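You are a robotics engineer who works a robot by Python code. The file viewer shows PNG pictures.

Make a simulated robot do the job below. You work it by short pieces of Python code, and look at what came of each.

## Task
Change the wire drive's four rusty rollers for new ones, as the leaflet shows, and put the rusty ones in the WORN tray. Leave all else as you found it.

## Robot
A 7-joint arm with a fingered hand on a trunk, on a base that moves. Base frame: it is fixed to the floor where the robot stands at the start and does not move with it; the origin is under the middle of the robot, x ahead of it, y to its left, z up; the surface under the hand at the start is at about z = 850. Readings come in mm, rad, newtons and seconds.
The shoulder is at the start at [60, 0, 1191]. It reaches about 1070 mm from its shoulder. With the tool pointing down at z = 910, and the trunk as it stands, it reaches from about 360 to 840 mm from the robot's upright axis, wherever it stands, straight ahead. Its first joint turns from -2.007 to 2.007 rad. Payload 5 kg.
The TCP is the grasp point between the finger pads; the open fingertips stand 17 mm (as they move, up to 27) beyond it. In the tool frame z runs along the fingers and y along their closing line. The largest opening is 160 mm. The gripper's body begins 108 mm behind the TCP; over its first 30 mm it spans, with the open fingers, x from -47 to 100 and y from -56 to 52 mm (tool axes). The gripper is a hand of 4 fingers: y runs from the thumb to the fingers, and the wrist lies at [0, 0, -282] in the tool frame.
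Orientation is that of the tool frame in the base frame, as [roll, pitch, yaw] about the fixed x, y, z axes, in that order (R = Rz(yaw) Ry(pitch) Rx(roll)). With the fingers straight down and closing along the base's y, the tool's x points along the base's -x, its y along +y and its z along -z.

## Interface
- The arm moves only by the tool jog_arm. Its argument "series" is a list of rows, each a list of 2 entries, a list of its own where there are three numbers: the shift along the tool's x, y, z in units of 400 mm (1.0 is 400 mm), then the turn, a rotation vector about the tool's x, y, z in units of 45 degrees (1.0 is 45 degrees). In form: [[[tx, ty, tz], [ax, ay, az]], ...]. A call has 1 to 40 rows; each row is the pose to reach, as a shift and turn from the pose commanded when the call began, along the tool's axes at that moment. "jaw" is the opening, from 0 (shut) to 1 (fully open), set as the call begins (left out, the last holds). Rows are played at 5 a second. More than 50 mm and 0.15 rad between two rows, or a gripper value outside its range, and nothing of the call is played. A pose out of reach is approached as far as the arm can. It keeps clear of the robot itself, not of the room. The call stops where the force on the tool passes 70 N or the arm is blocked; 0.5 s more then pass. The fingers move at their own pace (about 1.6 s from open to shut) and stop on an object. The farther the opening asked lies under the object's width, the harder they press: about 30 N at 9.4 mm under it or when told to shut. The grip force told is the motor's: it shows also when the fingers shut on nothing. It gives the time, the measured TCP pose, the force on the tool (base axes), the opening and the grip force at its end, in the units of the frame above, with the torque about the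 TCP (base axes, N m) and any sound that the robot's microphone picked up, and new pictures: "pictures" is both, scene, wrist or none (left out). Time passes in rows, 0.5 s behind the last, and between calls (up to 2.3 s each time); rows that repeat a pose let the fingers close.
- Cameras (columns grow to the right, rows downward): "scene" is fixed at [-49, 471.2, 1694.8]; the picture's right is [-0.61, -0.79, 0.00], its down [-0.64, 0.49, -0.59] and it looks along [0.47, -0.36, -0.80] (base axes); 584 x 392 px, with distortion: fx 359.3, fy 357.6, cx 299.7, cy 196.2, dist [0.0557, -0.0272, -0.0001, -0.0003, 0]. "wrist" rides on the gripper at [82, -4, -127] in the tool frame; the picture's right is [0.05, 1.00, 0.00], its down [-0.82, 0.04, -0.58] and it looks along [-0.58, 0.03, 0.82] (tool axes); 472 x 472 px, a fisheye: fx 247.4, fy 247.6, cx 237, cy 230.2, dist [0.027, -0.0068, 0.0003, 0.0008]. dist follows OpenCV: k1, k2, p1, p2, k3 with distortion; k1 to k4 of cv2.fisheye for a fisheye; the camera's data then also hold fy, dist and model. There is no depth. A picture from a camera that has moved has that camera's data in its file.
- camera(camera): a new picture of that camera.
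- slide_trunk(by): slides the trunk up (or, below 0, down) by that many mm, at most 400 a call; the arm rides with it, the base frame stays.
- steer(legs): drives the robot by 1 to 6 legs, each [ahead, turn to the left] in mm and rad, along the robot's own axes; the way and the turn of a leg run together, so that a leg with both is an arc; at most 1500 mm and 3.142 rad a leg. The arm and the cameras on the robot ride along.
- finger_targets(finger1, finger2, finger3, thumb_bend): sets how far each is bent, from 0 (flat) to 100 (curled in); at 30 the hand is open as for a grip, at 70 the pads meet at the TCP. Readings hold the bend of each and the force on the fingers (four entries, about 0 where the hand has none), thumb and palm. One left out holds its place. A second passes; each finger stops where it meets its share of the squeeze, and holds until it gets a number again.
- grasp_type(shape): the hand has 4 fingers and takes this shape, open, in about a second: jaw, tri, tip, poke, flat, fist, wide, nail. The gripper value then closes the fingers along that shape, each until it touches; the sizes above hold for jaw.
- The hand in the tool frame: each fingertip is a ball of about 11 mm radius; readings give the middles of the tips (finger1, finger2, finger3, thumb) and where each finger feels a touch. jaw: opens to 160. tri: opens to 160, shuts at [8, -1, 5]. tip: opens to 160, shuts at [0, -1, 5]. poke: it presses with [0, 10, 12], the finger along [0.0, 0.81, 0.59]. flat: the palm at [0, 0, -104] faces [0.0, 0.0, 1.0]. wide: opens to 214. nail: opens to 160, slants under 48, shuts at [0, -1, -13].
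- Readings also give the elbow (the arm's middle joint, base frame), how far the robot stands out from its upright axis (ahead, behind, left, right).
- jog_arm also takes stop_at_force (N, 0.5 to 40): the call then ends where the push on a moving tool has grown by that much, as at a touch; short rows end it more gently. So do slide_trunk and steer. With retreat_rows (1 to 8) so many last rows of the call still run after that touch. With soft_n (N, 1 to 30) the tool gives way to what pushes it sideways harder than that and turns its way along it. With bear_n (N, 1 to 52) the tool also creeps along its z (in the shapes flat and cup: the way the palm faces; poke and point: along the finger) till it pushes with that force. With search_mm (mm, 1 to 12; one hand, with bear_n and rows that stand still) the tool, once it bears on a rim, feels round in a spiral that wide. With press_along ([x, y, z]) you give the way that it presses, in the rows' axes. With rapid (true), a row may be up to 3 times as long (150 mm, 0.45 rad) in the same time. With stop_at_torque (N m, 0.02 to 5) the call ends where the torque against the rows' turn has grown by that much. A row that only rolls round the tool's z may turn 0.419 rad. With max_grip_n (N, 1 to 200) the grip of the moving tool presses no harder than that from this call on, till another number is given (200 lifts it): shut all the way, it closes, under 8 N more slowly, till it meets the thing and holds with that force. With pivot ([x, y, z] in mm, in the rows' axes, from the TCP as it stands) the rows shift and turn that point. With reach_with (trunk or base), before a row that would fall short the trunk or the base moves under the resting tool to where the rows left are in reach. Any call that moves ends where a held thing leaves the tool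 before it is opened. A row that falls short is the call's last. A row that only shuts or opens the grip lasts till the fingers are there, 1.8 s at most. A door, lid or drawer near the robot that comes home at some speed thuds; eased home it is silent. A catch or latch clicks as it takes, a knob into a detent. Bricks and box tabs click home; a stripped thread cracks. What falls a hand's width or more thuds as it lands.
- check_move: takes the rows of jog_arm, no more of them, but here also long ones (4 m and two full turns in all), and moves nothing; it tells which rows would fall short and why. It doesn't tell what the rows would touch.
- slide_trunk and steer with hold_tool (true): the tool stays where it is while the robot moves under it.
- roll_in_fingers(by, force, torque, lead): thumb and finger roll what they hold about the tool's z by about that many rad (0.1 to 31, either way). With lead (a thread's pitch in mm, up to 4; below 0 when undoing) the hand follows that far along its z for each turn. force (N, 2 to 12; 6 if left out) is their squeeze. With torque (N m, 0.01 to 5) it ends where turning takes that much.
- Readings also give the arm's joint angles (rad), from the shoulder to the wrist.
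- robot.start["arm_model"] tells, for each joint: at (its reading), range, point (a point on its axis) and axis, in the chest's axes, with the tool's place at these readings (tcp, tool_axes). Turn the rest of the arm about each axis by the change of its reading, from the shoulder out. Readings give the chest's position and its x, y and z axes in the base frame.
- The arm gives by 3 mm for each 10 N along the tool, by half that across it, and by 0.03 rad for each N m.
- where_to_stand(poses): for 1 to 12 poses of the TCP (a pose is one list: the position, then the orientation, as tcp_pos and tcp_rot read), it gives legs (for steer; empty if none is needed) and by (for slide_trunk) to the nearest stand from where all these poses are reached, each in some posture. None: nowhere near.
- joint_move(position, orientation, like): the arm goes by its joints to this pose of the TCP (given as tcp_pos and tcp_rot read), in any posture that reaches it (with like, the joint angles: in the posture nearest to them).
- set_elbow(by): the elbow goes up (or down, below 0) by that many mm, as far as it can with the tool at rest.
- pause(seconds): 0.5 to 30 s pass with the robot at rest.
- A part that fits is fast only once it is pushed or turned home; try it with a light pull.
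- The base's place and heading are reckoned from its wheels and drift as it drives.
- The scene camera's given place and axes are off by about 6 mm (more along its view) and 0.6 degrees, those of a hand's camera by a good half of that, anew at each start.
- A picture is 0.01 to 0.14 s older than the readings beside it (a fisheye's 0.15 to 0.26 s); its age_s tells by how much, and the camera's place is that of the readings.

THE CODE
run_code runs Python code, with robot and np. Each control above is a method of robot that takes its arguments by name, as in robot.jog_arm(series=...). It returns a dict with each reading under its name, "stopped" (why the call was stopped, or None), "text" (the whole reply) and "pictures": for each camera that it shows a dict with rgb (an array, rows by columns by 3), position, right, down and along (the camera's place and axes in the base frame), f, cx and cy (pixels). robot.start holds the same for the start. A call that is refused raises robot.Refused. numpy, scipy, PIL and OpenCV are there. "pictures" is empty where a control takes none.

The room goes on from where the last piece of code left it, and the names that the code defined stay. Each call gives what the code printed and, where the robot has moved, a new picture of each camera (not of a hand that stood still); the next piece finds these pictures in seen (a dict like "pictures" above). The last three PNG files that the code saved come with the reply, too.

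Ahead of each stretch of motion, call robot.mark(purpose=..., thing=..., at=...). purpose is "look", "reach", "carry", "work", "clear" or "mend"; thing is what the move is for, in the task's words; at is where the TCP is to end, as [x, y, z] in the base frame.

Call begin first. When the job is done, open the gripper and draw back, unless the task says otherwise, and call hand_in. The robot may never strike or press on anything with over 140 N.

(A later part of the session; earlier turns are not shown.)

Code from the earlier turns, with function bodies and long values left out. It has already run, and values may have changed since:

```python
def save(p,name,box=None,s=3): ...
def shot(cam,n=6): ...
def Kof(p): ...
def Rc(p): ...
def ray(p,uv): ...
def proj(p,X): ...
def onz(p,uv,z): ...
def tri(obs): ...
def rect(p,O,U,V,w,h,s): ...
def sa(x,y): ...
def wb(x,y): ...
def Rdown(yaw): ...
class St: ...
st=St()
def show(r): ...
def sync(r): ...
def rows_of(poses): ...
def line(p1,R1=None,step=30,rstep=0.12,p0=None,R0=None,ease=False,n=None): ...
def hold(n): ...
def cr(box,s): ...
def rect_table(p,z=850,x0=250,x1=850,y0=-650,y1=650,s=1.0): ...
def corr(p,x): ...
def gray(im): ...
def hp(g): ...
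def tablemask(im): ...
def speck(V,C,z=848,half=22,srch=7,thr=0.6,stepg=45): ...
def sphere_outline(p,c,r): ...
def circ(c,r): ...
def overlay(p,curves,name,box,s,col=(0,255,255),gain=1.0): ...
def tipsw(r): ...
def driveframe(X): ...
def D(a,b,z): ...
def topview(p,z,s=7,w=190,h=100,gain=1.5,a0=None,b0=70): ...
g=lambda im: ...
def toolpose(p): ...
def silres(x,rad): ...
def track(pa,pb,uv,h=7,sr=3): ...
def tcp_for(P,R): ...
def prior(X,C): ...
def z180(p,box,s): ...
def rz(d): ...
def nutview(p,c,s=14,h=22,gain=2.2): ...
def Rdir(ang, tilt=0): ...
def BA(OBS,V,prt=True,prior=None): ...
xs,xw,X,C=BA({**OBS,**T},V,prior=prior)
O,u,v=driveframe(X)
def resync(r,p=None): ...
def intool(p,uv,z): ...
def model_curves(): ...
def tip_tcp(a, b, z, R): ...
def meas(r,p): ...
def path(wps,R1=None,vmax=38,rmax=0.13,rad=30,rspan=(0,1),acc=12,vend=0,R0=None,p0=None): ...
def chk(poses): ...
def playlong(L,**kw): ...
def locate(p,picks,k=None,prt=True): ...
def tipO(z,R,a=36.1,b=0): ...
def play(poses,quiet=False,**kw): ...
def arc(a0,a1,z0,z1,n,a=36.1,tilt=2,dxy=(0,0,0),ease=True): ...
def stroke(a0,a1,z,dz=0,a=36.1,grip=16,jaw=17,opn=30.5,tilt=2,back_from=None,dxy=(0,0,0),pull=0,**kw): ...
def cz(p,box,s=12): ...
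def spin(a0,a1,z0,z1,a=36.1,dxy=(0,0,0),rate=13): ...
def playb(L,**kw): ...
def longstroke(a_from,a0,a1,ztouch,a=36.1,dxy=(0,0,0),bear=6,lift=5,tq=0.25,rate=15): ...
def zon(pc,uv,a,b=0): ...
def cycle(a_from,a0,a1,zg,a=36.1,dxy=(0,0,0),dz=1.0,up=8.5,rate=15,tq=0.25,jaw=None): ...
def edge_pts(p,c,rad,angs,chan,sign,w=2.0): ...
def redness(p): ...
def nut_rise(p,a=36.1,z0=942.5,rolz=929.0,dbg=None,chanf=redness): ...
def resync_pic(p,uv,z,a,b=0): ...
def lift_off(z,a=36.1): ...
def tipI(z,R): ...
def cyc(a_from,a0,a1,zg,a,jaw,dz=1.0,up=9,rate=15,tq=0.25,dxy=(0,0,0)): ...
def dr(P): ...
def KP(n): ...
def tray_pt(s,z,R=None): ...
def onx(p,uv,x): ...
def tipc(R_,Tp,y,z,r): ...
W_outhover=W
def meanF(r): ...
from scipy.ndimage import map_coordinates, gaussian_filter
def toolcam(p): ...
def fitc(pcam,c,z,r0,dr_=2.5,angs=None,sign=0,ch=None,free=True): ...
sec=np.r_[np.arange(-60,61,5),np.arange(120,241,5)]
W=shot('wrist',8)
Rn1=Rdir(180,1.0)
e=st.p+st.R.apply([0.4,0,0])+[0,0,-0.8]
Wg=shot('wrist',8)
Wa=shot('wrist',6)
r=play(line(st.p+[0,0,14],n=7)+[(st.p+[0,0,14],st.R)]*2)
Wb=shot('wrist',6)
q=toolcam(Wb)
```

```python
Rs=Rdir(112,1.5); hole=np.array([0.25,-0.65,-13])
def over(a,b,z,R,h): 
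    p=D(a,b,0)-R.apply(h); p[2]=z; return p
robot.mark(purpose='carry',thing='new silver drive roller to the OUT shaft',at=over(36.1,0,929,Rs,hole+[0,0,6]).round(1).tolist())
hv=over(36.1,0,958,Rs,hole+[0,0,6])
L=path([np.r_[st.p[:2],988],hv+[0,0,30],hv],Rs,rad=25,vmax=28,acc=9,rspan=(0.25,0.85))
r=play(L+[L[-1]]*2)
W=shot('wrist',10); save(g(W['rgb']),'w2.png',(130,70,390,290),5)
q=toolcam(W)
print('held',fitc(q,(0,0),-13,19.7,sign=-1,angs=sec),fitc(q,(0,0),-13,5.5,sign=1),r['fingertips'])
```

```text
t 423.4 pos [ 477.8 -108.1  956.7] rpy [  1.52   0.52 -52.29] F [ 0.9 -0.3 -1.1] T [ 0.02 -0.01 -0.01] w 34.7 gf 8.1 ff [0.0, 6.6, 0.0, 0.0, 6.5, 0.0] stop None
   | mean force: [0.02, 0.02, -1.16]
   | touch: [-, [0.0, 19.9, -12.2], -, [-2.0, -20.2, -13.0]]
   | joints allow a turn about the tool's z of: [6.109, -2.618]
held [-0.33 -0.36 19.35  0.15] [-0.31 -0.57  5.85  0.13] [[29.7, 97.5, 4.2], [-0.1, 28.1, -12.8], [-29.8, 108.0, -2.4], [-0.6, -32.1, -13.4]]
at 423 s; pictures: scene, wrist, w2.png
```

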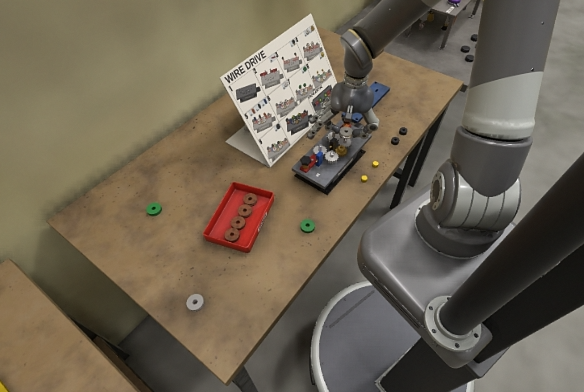

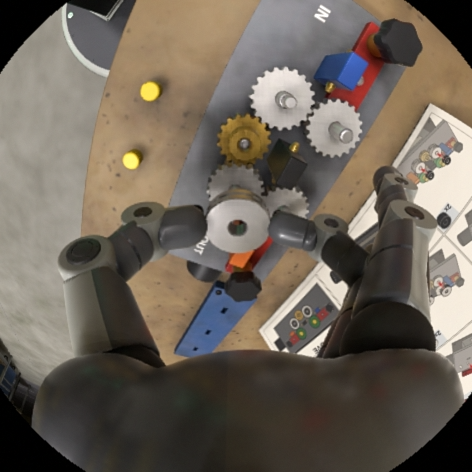

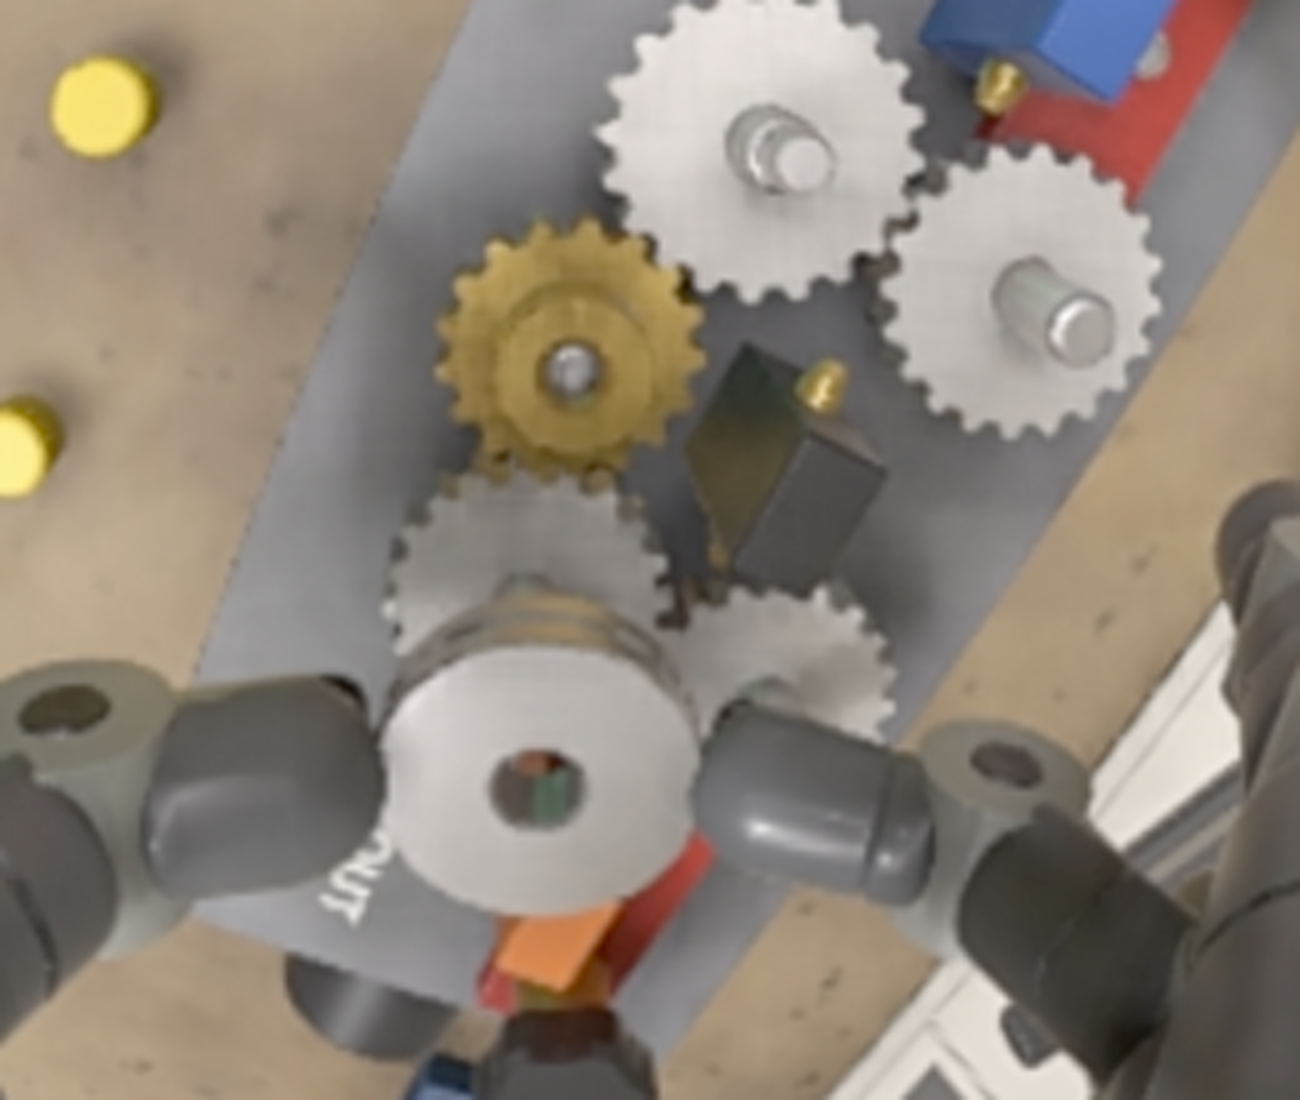

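```python
k=cr((130,70),5)
T,R,pc=locate(W,{'pinI':(1082,331),'shI':(805,164),'hub':(574,372),(-10,26.3,954):(888,471),(80,26.3,954):(563,989),(80,14.5,954):(497,966),(-60,26.3,954):(1112,101)},k)
hole=np.array([-0.3,-0.5,-13])
print('bore at',dr(T+R.apply(hole+[0,0,12])))
# the same picks in the earlier hover, where the OUT shaft itself was seen
k_=cr((130,70),5)
T0,R0_,pc0=locate(W_outhover,{'pinI':(1030,306),'shI':(777,161),'hub':(575,356),(-10,26.3,954):(857,437),(80,26.3,954):(574,928),(80,14.5,954):(512,908),(-60,26.3,954):(1046,103)},k_)
print('shaft by those picks',dr(onz(pc0,np.array(k_(535,631)),949.3)))
im=overlay(pc,[circ(D(36.1,0,929),22.3),circ(D(36.1,0,929),5),circ(D(36.1,0,949.3),3.5),circ(D(-36.1,0,929),22.3),circ(D(-36.1,0,929),5),circ(D(36,40.8,929),21),circ(D(-36,40.8,929),21)],'ov.png',(180,60,380,260),6,gain=1.5)
```

```text
res [[0.2, -0.3], [-0.7, -0.6], [-0.0, 1.0], [1.2, -0.5], [0.4, -0.1], [-0.8, -0.2], [-0.3, 0.7]] 
tool [ 477.6  -110.11  956.78] drive uv [38.43  3.09] pic [ 476.44 -109.47  956.3 ] true-cmd [ 2.79 -1.73 -1.22] rpy [  1.58   0.39 -52.1 ]
bore at [ 38.92   2.72 957.77]
res [[-0.2, -0.1], [-0.4, 0.2], [-0.6, 0.8], [1.2, -0.5], [0.1, -0.4], [-0.8, -0.4], [0.6, 0.2]] 
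tool [ 474.1  -109.87  973.29] drive uv [37.28 -0.22] pic [ 473.7  -110.07  973.55] true-cmd [-0.72 -1.5  15.29] rpy [  4.04   0.28 -52.79]
shaft by those picks [ 35.7   -0.23 949.3 ]
at 423 s; pictures: ov.png
```

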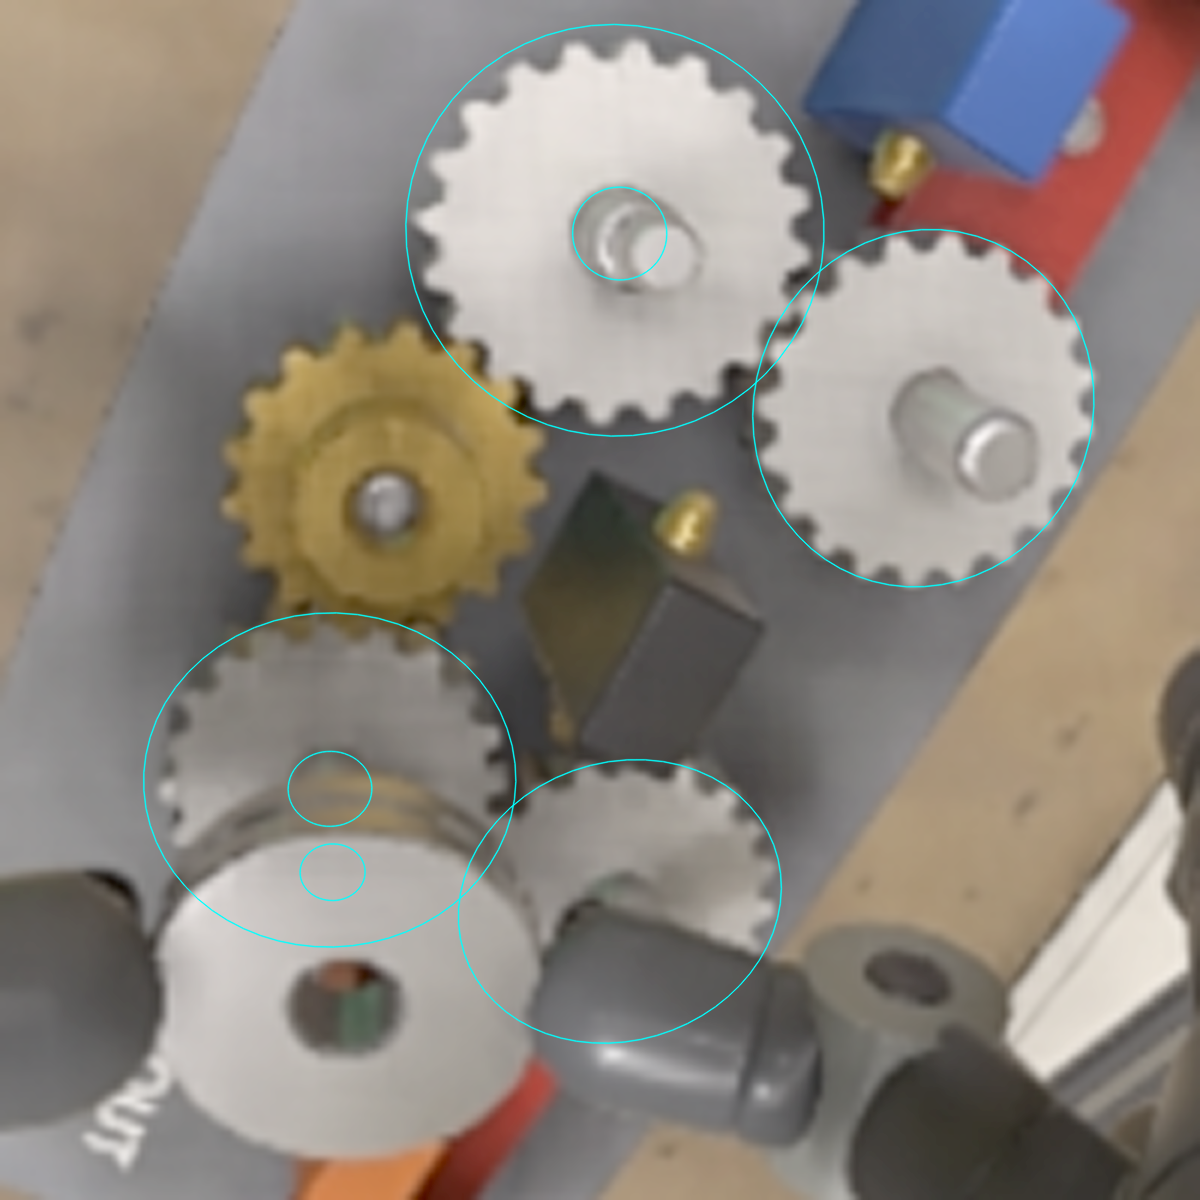

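```python
st.p=T.copy(); st.R=R
f=lambda z:over(35.9,-0.1,z,Rs,hole+[0,0,6])
L=line(f(953.5),Rs,n=2)+line(f(941.5),p0=f(953.5),R0=Rs,n=6)
r=play(L+[L[-1]]*2,stop_at_force=2.5)
W=shot('wrist',10); save(g(W['rgb']),'w2.png',(130,70,390,290),5)
q=toolcam(W)
print('held',fitc(q,(0,0),-13,19.7,sign=-1,angs=sec),fitc(q,(0,0),-13,5.8,sign=1),st.p)
```

```text
t 425.6 pos [ 475.2 -106.   941.6] rpy [  1.81   0.11 -52.29] F [ 0.7 -0.2 -0.9] T [-0.01 -0.02 -0.02] w 34.7 gf 7.9 ff [0.0, 6.6, 0.0, 0.0, 6.4, 0.0] stop None
   | mean force: [0.06, -0.07, -0.77]
   | touch: [-, [-0.3, 19.9, -12.3], -, [-1.6, -20.2, -12.7]]
   | joints allow a turn about the tool's z of: [5.934, -2.618]
held [-0.29 -0.34 19.39  0.11] [-0.2  -0.64  5.83  0.17] [ 474.21 -107.86  941.5 ]
at 426 s; pictures: scene, wrist, w2.png
```

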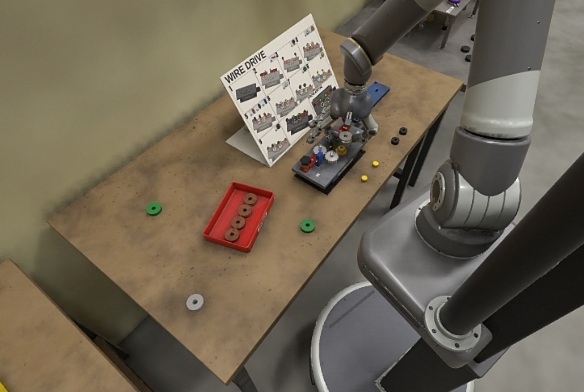

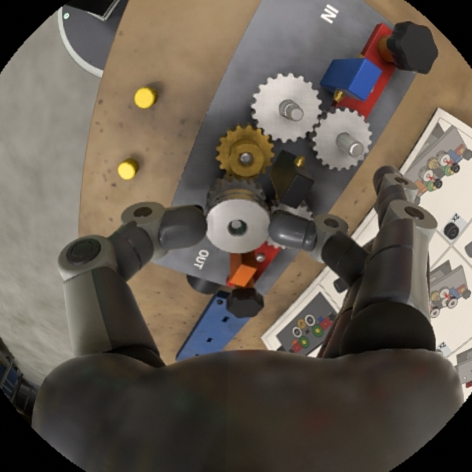

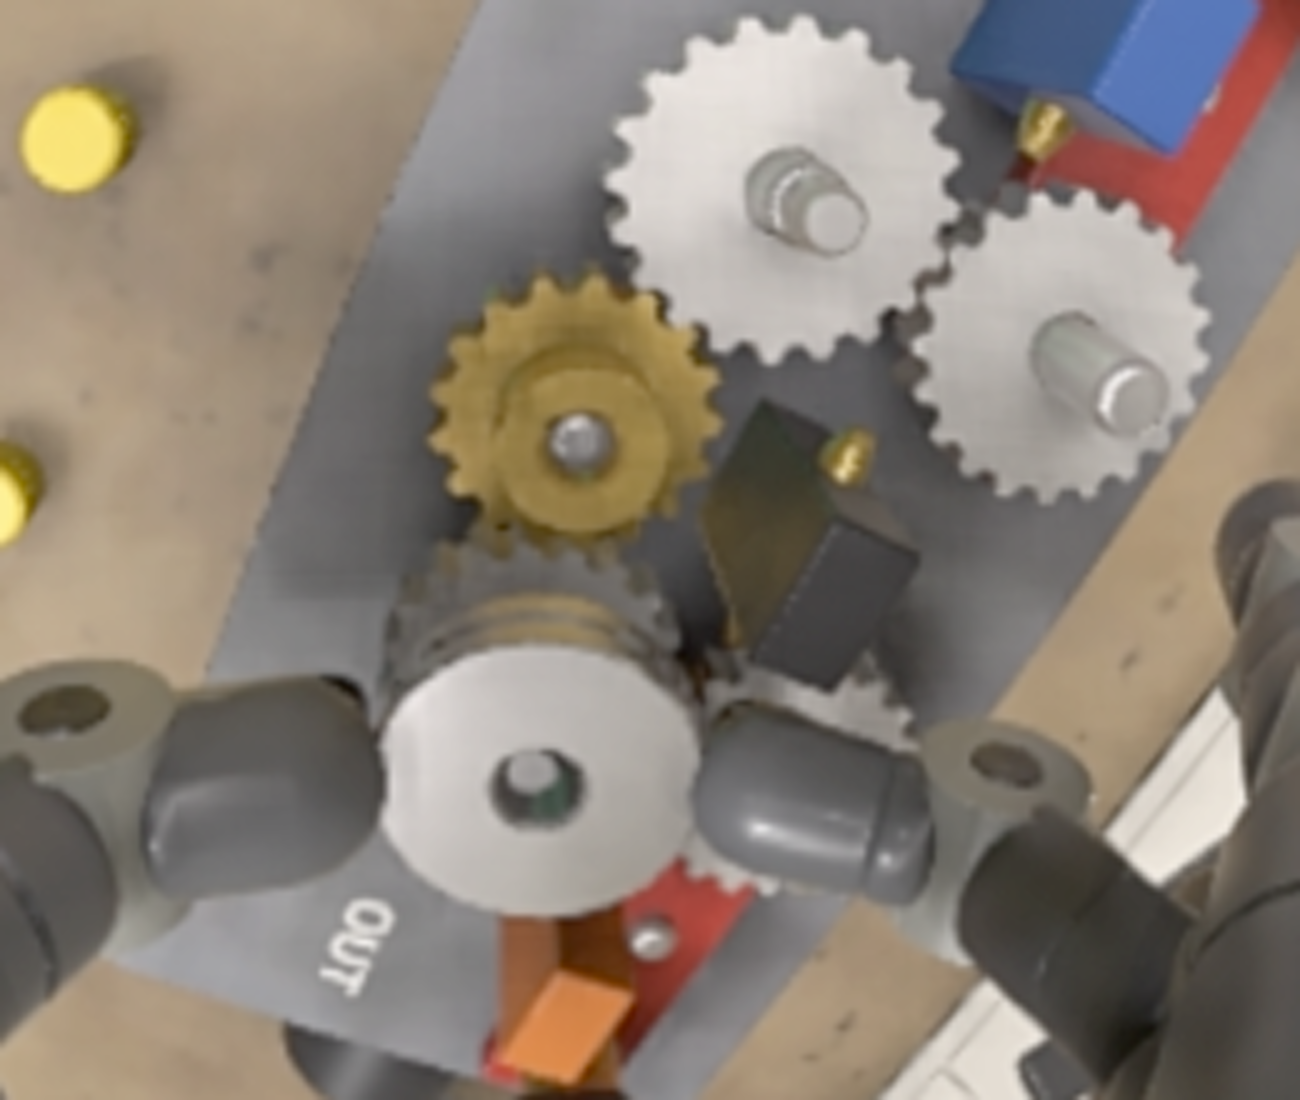

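```python
k=cr((130,70),5)
T,R,pc=locate(W,{'pinI':(1134,399),'shI':(834,221),'hub':(581,446),(-10,26.3,954):(920,556),(80,26.3,954):(575,1083),(80,14.5,954):(497,1058),(-60,26.3,954):(1177,153),'shO':(533,769)},k)
b=dr(T+R.apply(hole+[0,0,12])); print('bore',b,'tip',dr(onz(pc,np.array(k(533,769)),949.3)))
d=np.clip([35.95-b[0],-0.05-b[1]],-1,1); e=st.p+d[0]*u+d[1]*v; print(d)
L=line(e+[0,0,-2],n=1)+line(e+[0,0,-15.5],p0=e+[0,0,-2],n=8)
r=play(L+[L[-1]]*2,stop_at_force=3)
print(st.p)
W=shot('wrist',10); save(g(W['rgb']),'w2.png',(130,70,390,310),5)
```

```text
res [[0.0, -0.0], [-0.1, -0.6], [0.0, 0.6], [1.8, -0.5], [-0.6, -0.4], [-0.0, 0.2], [-0.8, 0.7], [-0.4, 0.1]] 
tool [ 474.73 -107.12  941.41] drive uv [34.79  1.12] pic [ 474.04 -107.06  941.73] true-cmd [ 0.52  0.74 -0.09] rpy [  1.61  -0.09 -52.4 ]
bore [ 35.27   0.74 942.4 ] tip [ 35.92   0.2  949.3 ]
[ 0.68 -0.79]
t 428.2 pos [ 473.5 -107.2  929.5] rpy [  1.81   0.06 -52.4 ] F [ 0.2 -0.2  1.1] T [0.   0.01 0.01] w 34.6 gf 7.7 ff [0.0, 7.2, 0.0, 0.1, 7.1, 0.1] stop stopped in row 10: the force on the tool changed by as much as was asked; the commanded pose now lies on the row's line, as far along as the tool got
   | touch: [-, [0.6, 19.1, -12.8], -, [-1.1, -19.8, -14.4]]
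   | joints allow a turn about the tool's z of: [5.934, -2.618]
   | stopped in row 10: the force on the tool changed by as much as was asked; the commanded pose now lies on the row's line, as far along as the tool got
[ 473.63 -108.73  929.54]
at 428 s; pictures: scene, wrist, w2.png
```

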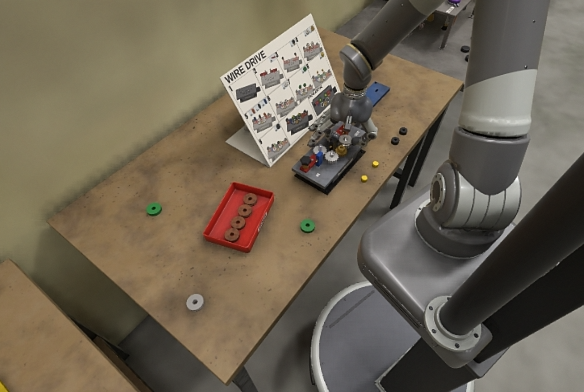

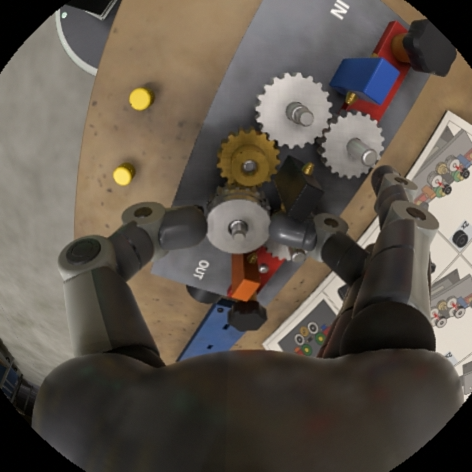

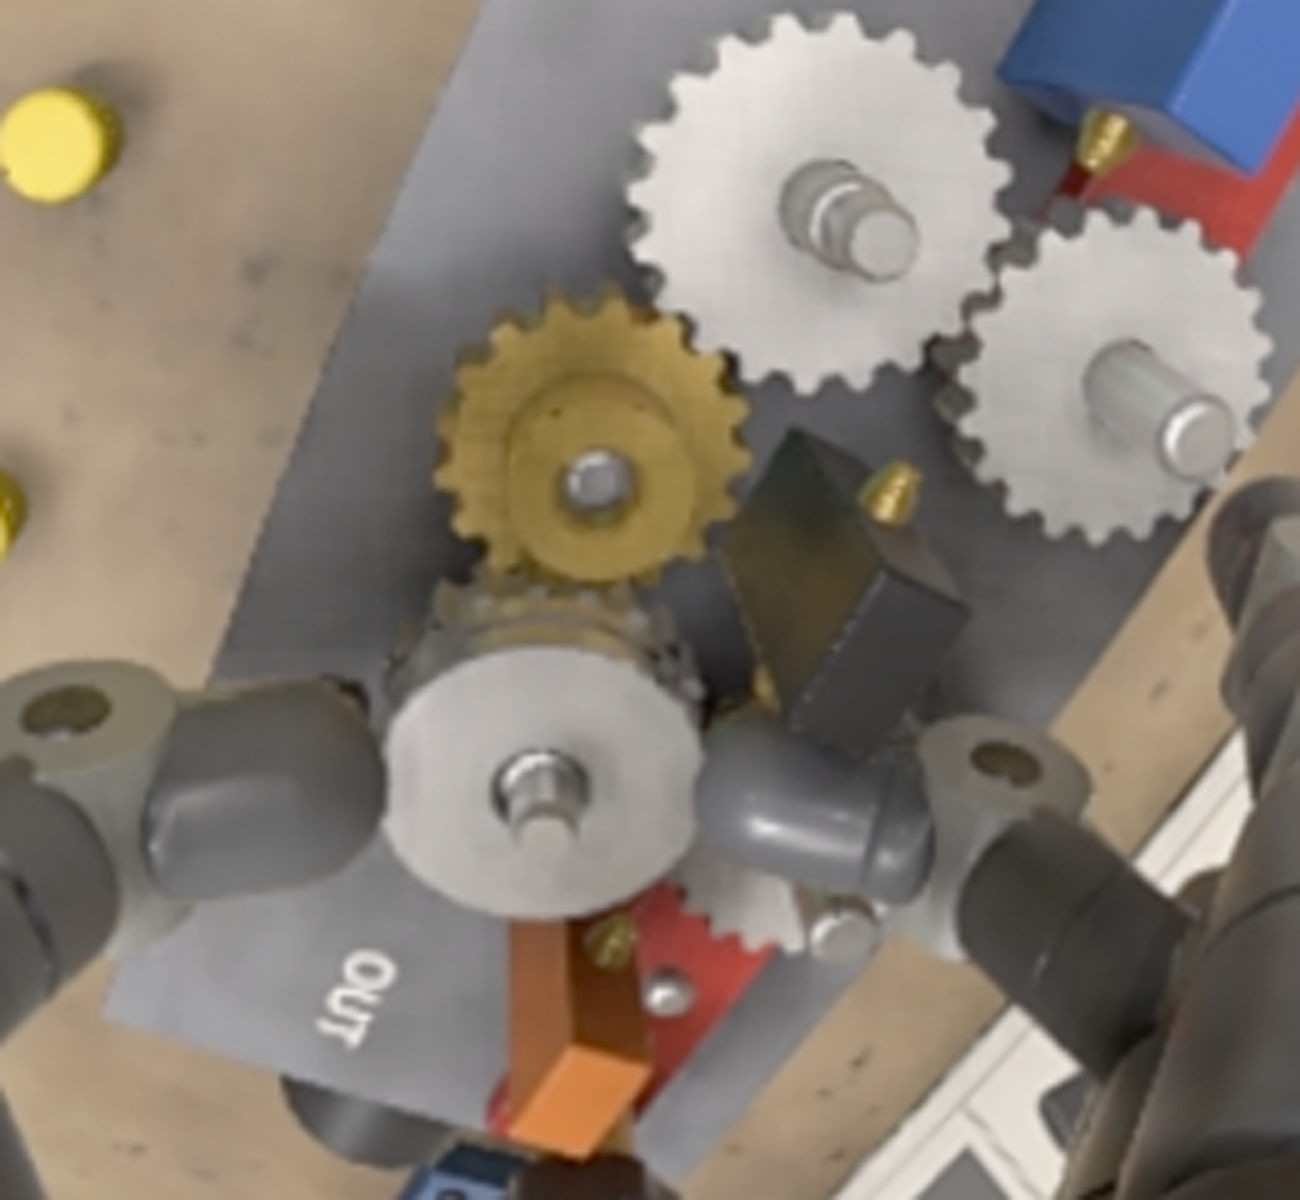

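```python
S=shot('scene',6); Sc=corr(S,xs)
def spx(uv,z,r=20,**kw):
    P=onz(Sc,np.array(uv,float),z); return P
print('s2',spx((194.8,302),862),'g1',spx((307.3,225.8),862),'g2',spx((153.7,208.8),862))
save(g(S['rgb']),'s.png',(130,130,420,330),4)
robot.mark(purpose='clear',thing='new silver drive roller on the OUT shaft',at=(st.p+[0,0,50]).round(1).tolist())
r=play(hold(2)+line(st.p+[0,0,2],n=1),jaw=44/160,quiet=True)
Wr=shot('wrist',6); save(g(Wr['rgb']),'w2.png',(170,160,310,290),8)
```

```text
s2 [337.64 478.54 862.  ] g1 [340.87 137.8  862.  ] g2 [646.56 442.28 862.  ]
t 430.1 pos [ 474.3 -106.3  930.5] F [-0.1  0.1  0.4] Tz -0.01 w 42.7 ff [0.1, 0.0, 0.0, 0.1, 0.1, 0.0] None None []
at 430 s; pictures: scene, wrist, s.png, w2.png
```

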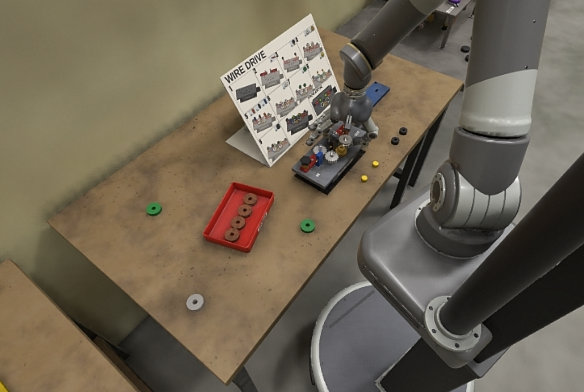

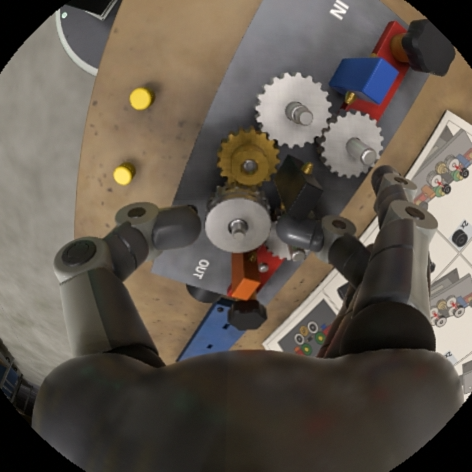

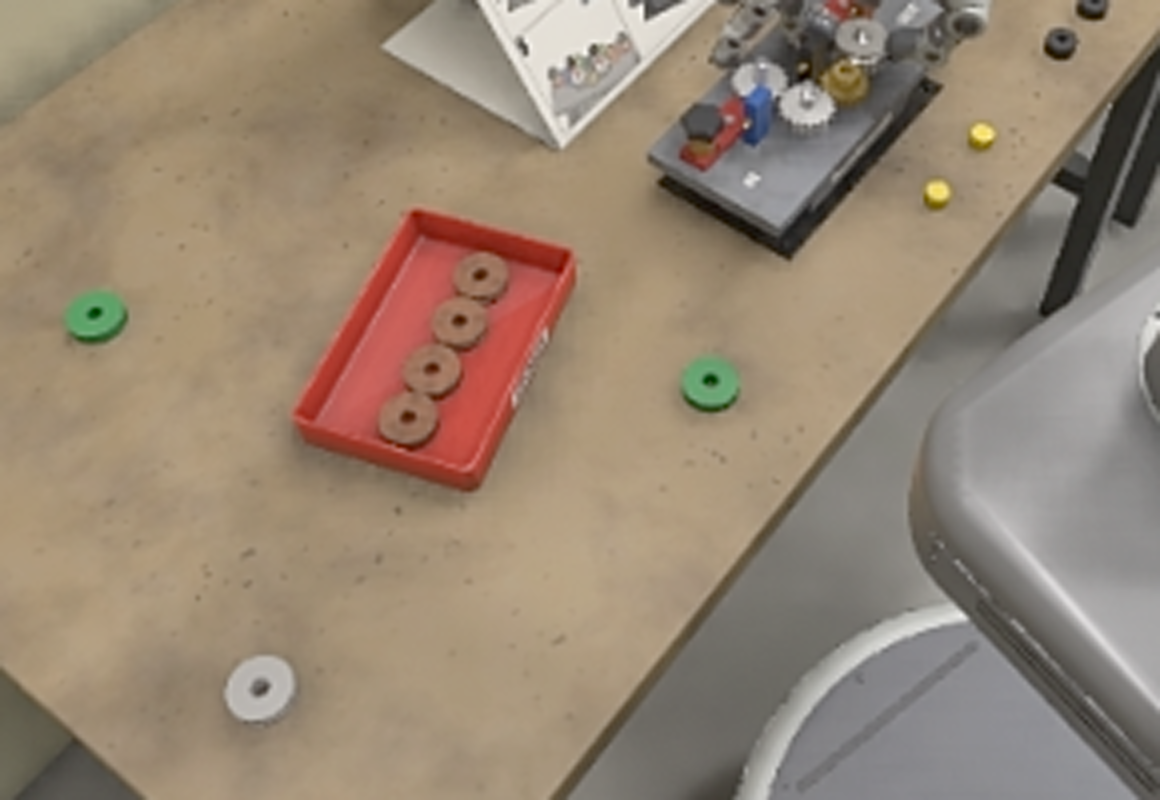

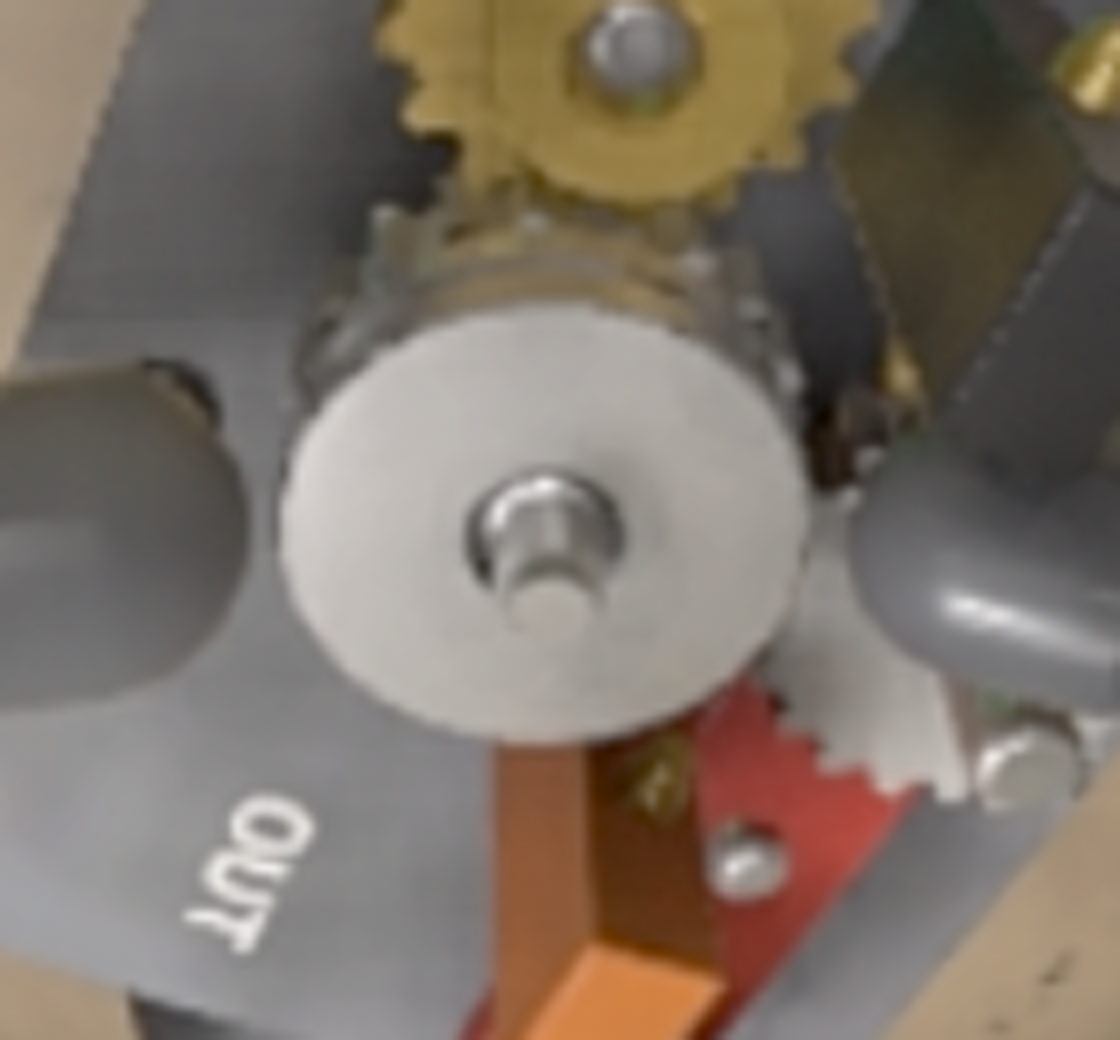

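```python
s2=np.array([339.5,477.5,0]); Rq=Rdir(68,1)
robot.mark(purpose='reach',thing='second new silver drive roller',at=(s2+[0,0,849]).tolist())
hv=s2+[0,0,880]
L=path([np.r_[st.p[:2],990],[400,180,985],hv+[0,0,35],hv],Rq,rad=28,rspan=(0.12,0.85),vmax=42,acc=12)
print(len(L)); chk(L)
r=play(L+[L[-1]]*2,jaw=47.5/160)
W=shot('wrist',8); save(g(W['rgb']),'w.png',None,2)
q=toolcam(W)
def findroller(q,z,ch=None,sign=-1,c0=None,rh=5.6):
    if c0 is None:
        best=None; im=q['rgb'].astype(float); im=im.mean(2) if ch is None else im@np.array(ch,float)
        a=np.radians(np.arange(0,360,20))
        for x in np.arange(-25,25,1.):
            for y in np.arange(-25,25,1.):
                val=[]
                for rr in(17.5,22,3.5,8):
                    uv=proj(q,np.c_[x+rr*np.cos(a),y+rr*np.sin(a),np.full(len(a),z)]); val.append(map_coordinates(im,[uv[:,1],uv[:,0]],order=1).mean())
                sc=val[0]-val[1]+val[3]-val[2]
                if best is None or sc>best[0]: best=(sc,x,y)
        c0=best[1:]
    return c0,fitc(q,c0,z,19.6,sign=sign,ch=ch,angs=np.arange(40,321,5)),fitc(q,c0,z,rh,sign=-sign,ch=ch)
zt=r['tcp_pos'][2]-862
print(zt,findroller(q,zt))
```

```text
20
check: every row is in reach
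fingertips at the last pose, as now bent (base frame): [[444.0, 498.0, 882.0], [371.0, 476.0, 893.0], [444.0, 438.0, 886.0], [304.0, 483.0, 894.0]]
t 434.6 pos [339.9 480.2 881.8] rpy [  1.01   0.23 -96.29] F [-0.7 -0.3 -0.2] T [-0.01  0.02 -0.03] w 47.7 gf 0.0 ff [0.0, 0.0, 0.1, 0.0, 0.0, 0.0] stop None
   | mean force: [0.11, 0.09, -0.25]
   | joints allow a turn about the tool's z of: [2.967, -4.538]
19.799999999999955 ((np.float64(2.0), np.float64(0.0)), array([ 1.09, -0.  , 19.72,  0.18]), array([1.18, 0.05, 5.79, 0.11]))
at 435 s; pictures: scene, wrist, w.png
```

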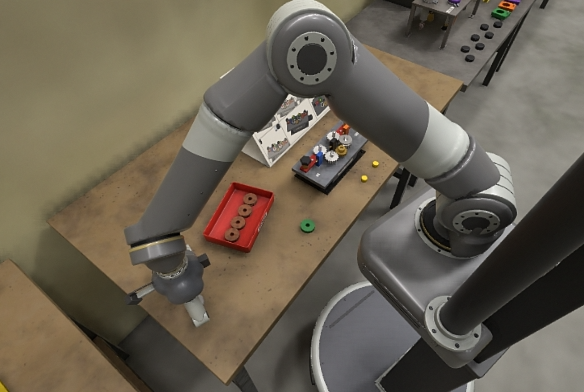

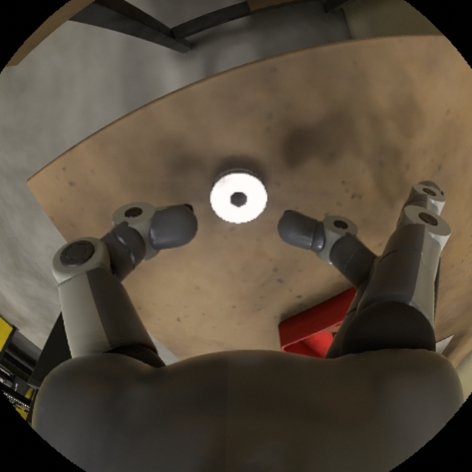

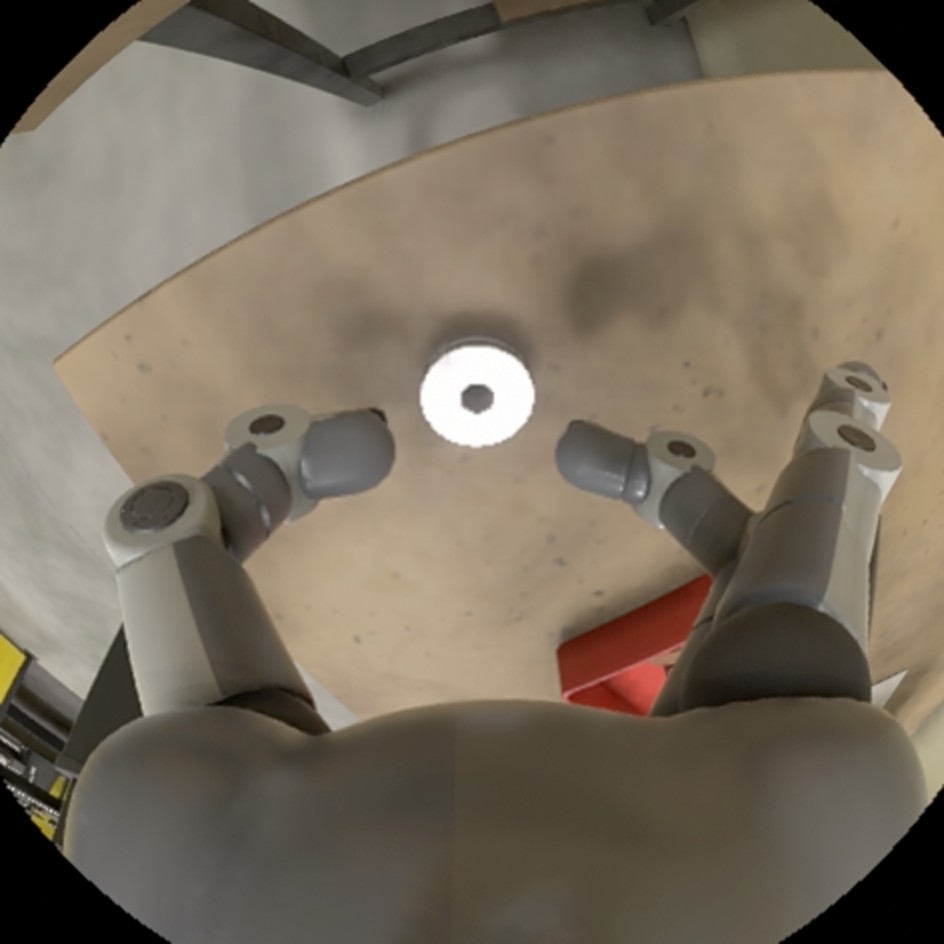

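```python
def down_on(c,z,aim=(0,-0.5,-13)):
    P=st.p+st.R.apply([c[0],c[1],z]); e=P-st.R.apply(aim)
    r=play(line(np.r_[e[:2],858],n=4,ease=True),quiet=True)
    r=play(line(np.r_[e[:2],844],n=7),stop_at_force=3.5)
    return r
r=down_on((1.1,0),zt)
print(r['fingertips'],st.p)
W=shot('wrist',8); save(g(W['rgb']),'w2.png',(150,150,330,270),8)
q=toolcam(W)
for z in(-14,-13,-12): print(z,fitc(q,(0,0),z,19.7,sign=-1,angs=sec),fitc(q,(0,0),z,5.7,sign=1))
```

```text
t 435.9 pos [339.4 481.9 857.5] F [ 0.3  0.1 -0.5] Tz -0.03 w 47.7 ff [0.0, 0.1, 0.0, 0.1, 0.0, 0.0] None None []
t 437.7 pos [340.4 481.3 849.8] rpy [  0.89   0.23 -96.29] F [-0.9 -0.2  0.3] T [0.   0.07 0.04] w 47.8 gf 0.0 ff [0.0, 0.0, 0.1, 0.0, 1.4, 0.0] stop stopped in row 7: the force on the tool changed by as much as was asked; the commanded pose now lies on the row's line, as far along as the tool got
   | touch: [-, -, -, [-1.4, -36.1, -0.9]]
   | joints allow a turn about the tool's z of: [2.967, -4.538]
   | stopped in row 7: the force on the tool changed by as much as was asked; the commanded pose now lies on the row's line, as far along as the tool got
[[30.0, 122.2, -12.7], [0.1, 34.4, -11.7], [-30.1, 125.4, -14.8], [0.2, -36.3, -13.9]] [340.69 478.47 849.8 ]
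-14 [ 1.57  0.54 19.36  0.08] [1.5  0.56 5.76 0.14]
-13 [ 0.88  0.55 19.51  0.1 ] [0.82 0.6  5.8  0.1 ]
-12 [ 0.19  0.6  19.68  0.09] [0.12 0.63 5.85 0.15]
at 438 s; pictures: scene, wrist, w2.png
```

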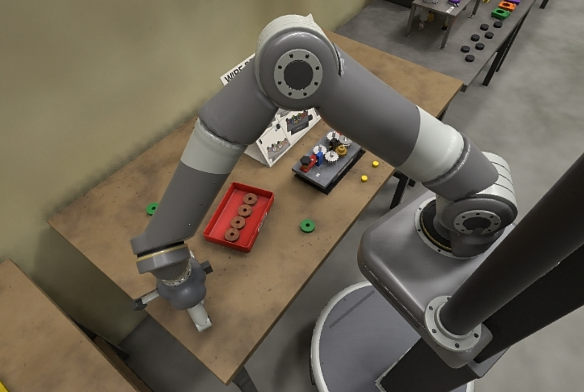

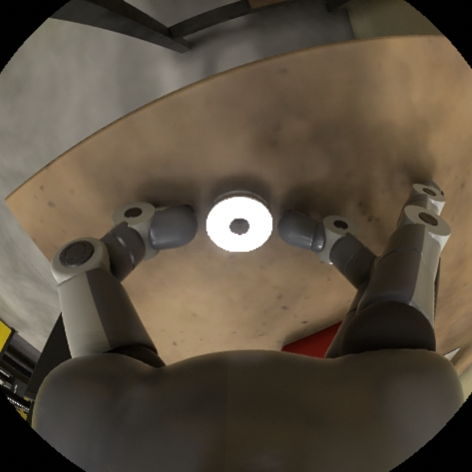

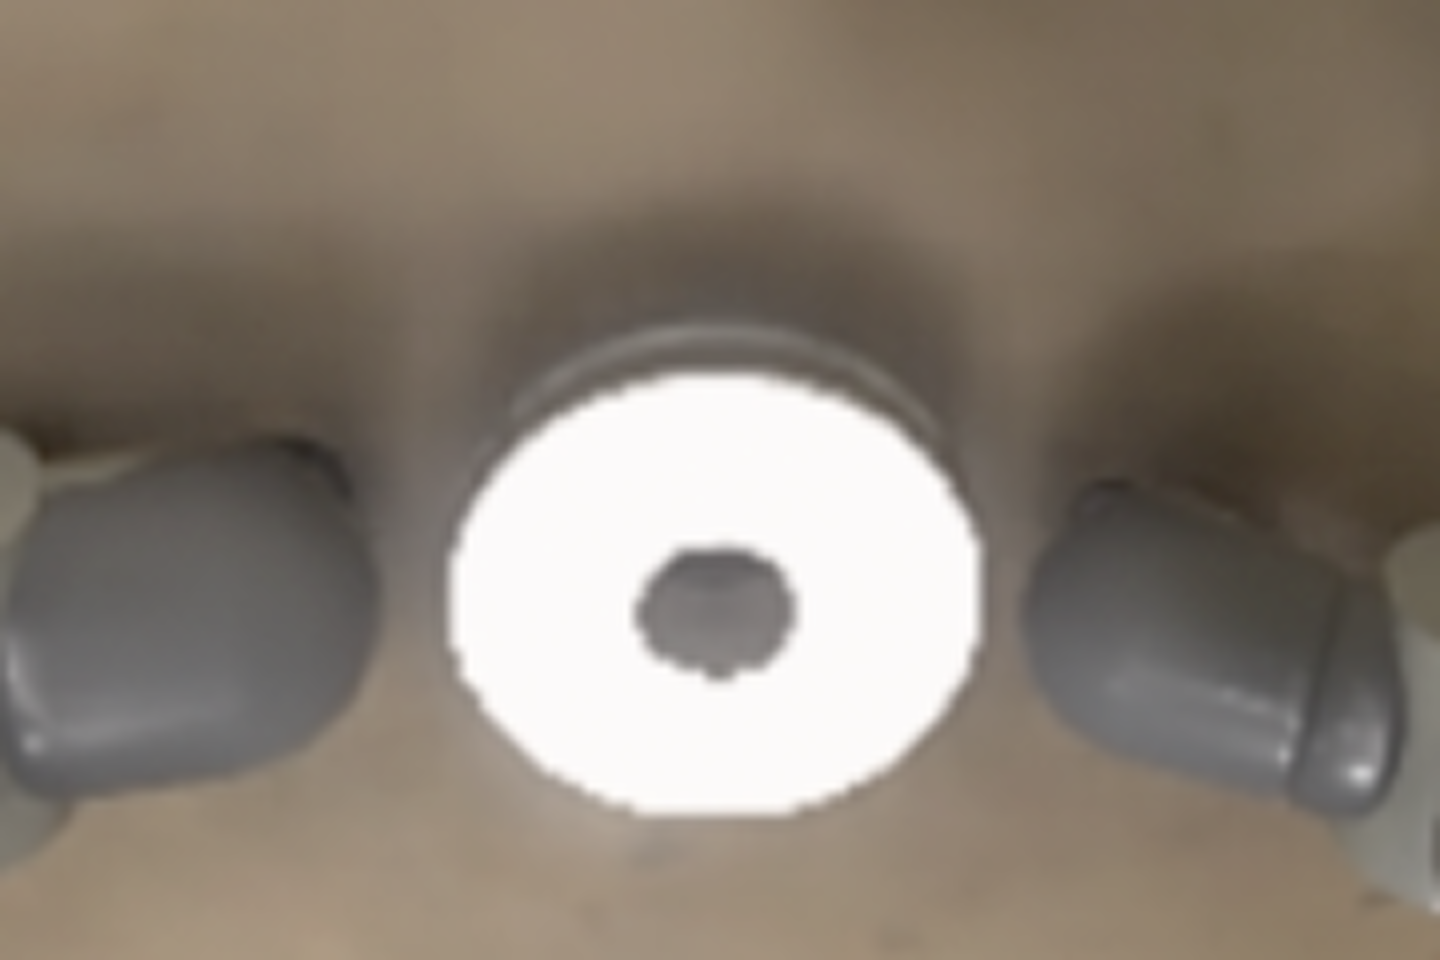

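```python
def held(W,z=-13,ch=None,rh=5.7):
    q=toolcam(W); a=fitc(q,(0,0),z,19.6,sign=-1,angs=sec,ch=ch); b=fitc(q,(0,0),z,rh,sign=1,ch=ch); print('held',a,b); return a,b
Rq0=Rdir(68,0.5)
e=st.p+st.R.apply([0.5,0.8,0])+[0,0,-1.2]
r=play([(e,Rq0)]*6,jaw=15/160,max_grip_n=8)
print(r['fingertips']); held(shot('wrist',6))
robot.mark(purpose='carry',thing='second silver drive roller to the IN shaft',at=D(-36.1,0,929).round(1).tolist())
r=play(line(st.p+[0,0,24],n=5)+[(st.p+[0,0,24],st.R)],quiet=True)
print(r['fingertips']); Wb=shot('wrist',6); held(Wb); save(g(Wb['rgb']),'w2.png',(150,150,330,270),8)
```

```text
t 439.4 pos [343.5 480.6 850.3] rpy [  1.58   0.23 -96.41] F [ 3.2 -0.9  4.7] T [-0.06 -0.67  0.02] w 32.9 gf 8.2 ff [3.0, 6.8, 2.9, 0.1, 6.9, 0.0] stop None
   | mean force: [0.59, 0.09, 3.46]
   | touch: [[30.8, 111.4, 2.9], [-0.3, 18.2, -12.1], [-30.0, 113.1, 3.2], [0.0, -20.5, -13.0]]
   | joints allow a turn about the tool's z of: [2.967, -4.538]
[[30.0, 112.4, -5.3], [0.0, 25.7, -12.3], [-29.5, 113.1, -5.7], [0.0, -30.9, -13.8]]
held [ 0.53 -1.33 19.64  0.14] [ 0.65 -1.29  5.79  0.1 ]
t 440.9 pos [341.2 482.2 870.9] F [-0.5  0.4 -1.1] Tz 0.05 w 32.9 ff [0.0, 7.0, 0.0, 0.0, 6.9, 0.0] [None, [-0.5, 17.6, -12.0], None, [0.2, -21.3, -12.8]] None []
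[[29.7, 94.0, 4.0], [0.0, 25.7, -12.3], [-29.7, 94.6, 4.2], [0.0, -30.9, -13.8]]
held [ 0.5  -1.31 19.61  0.12] [ 0.6  -1.15  5.86  0.06]
at 441 s; pictures: scene, wrist, w2.png
```

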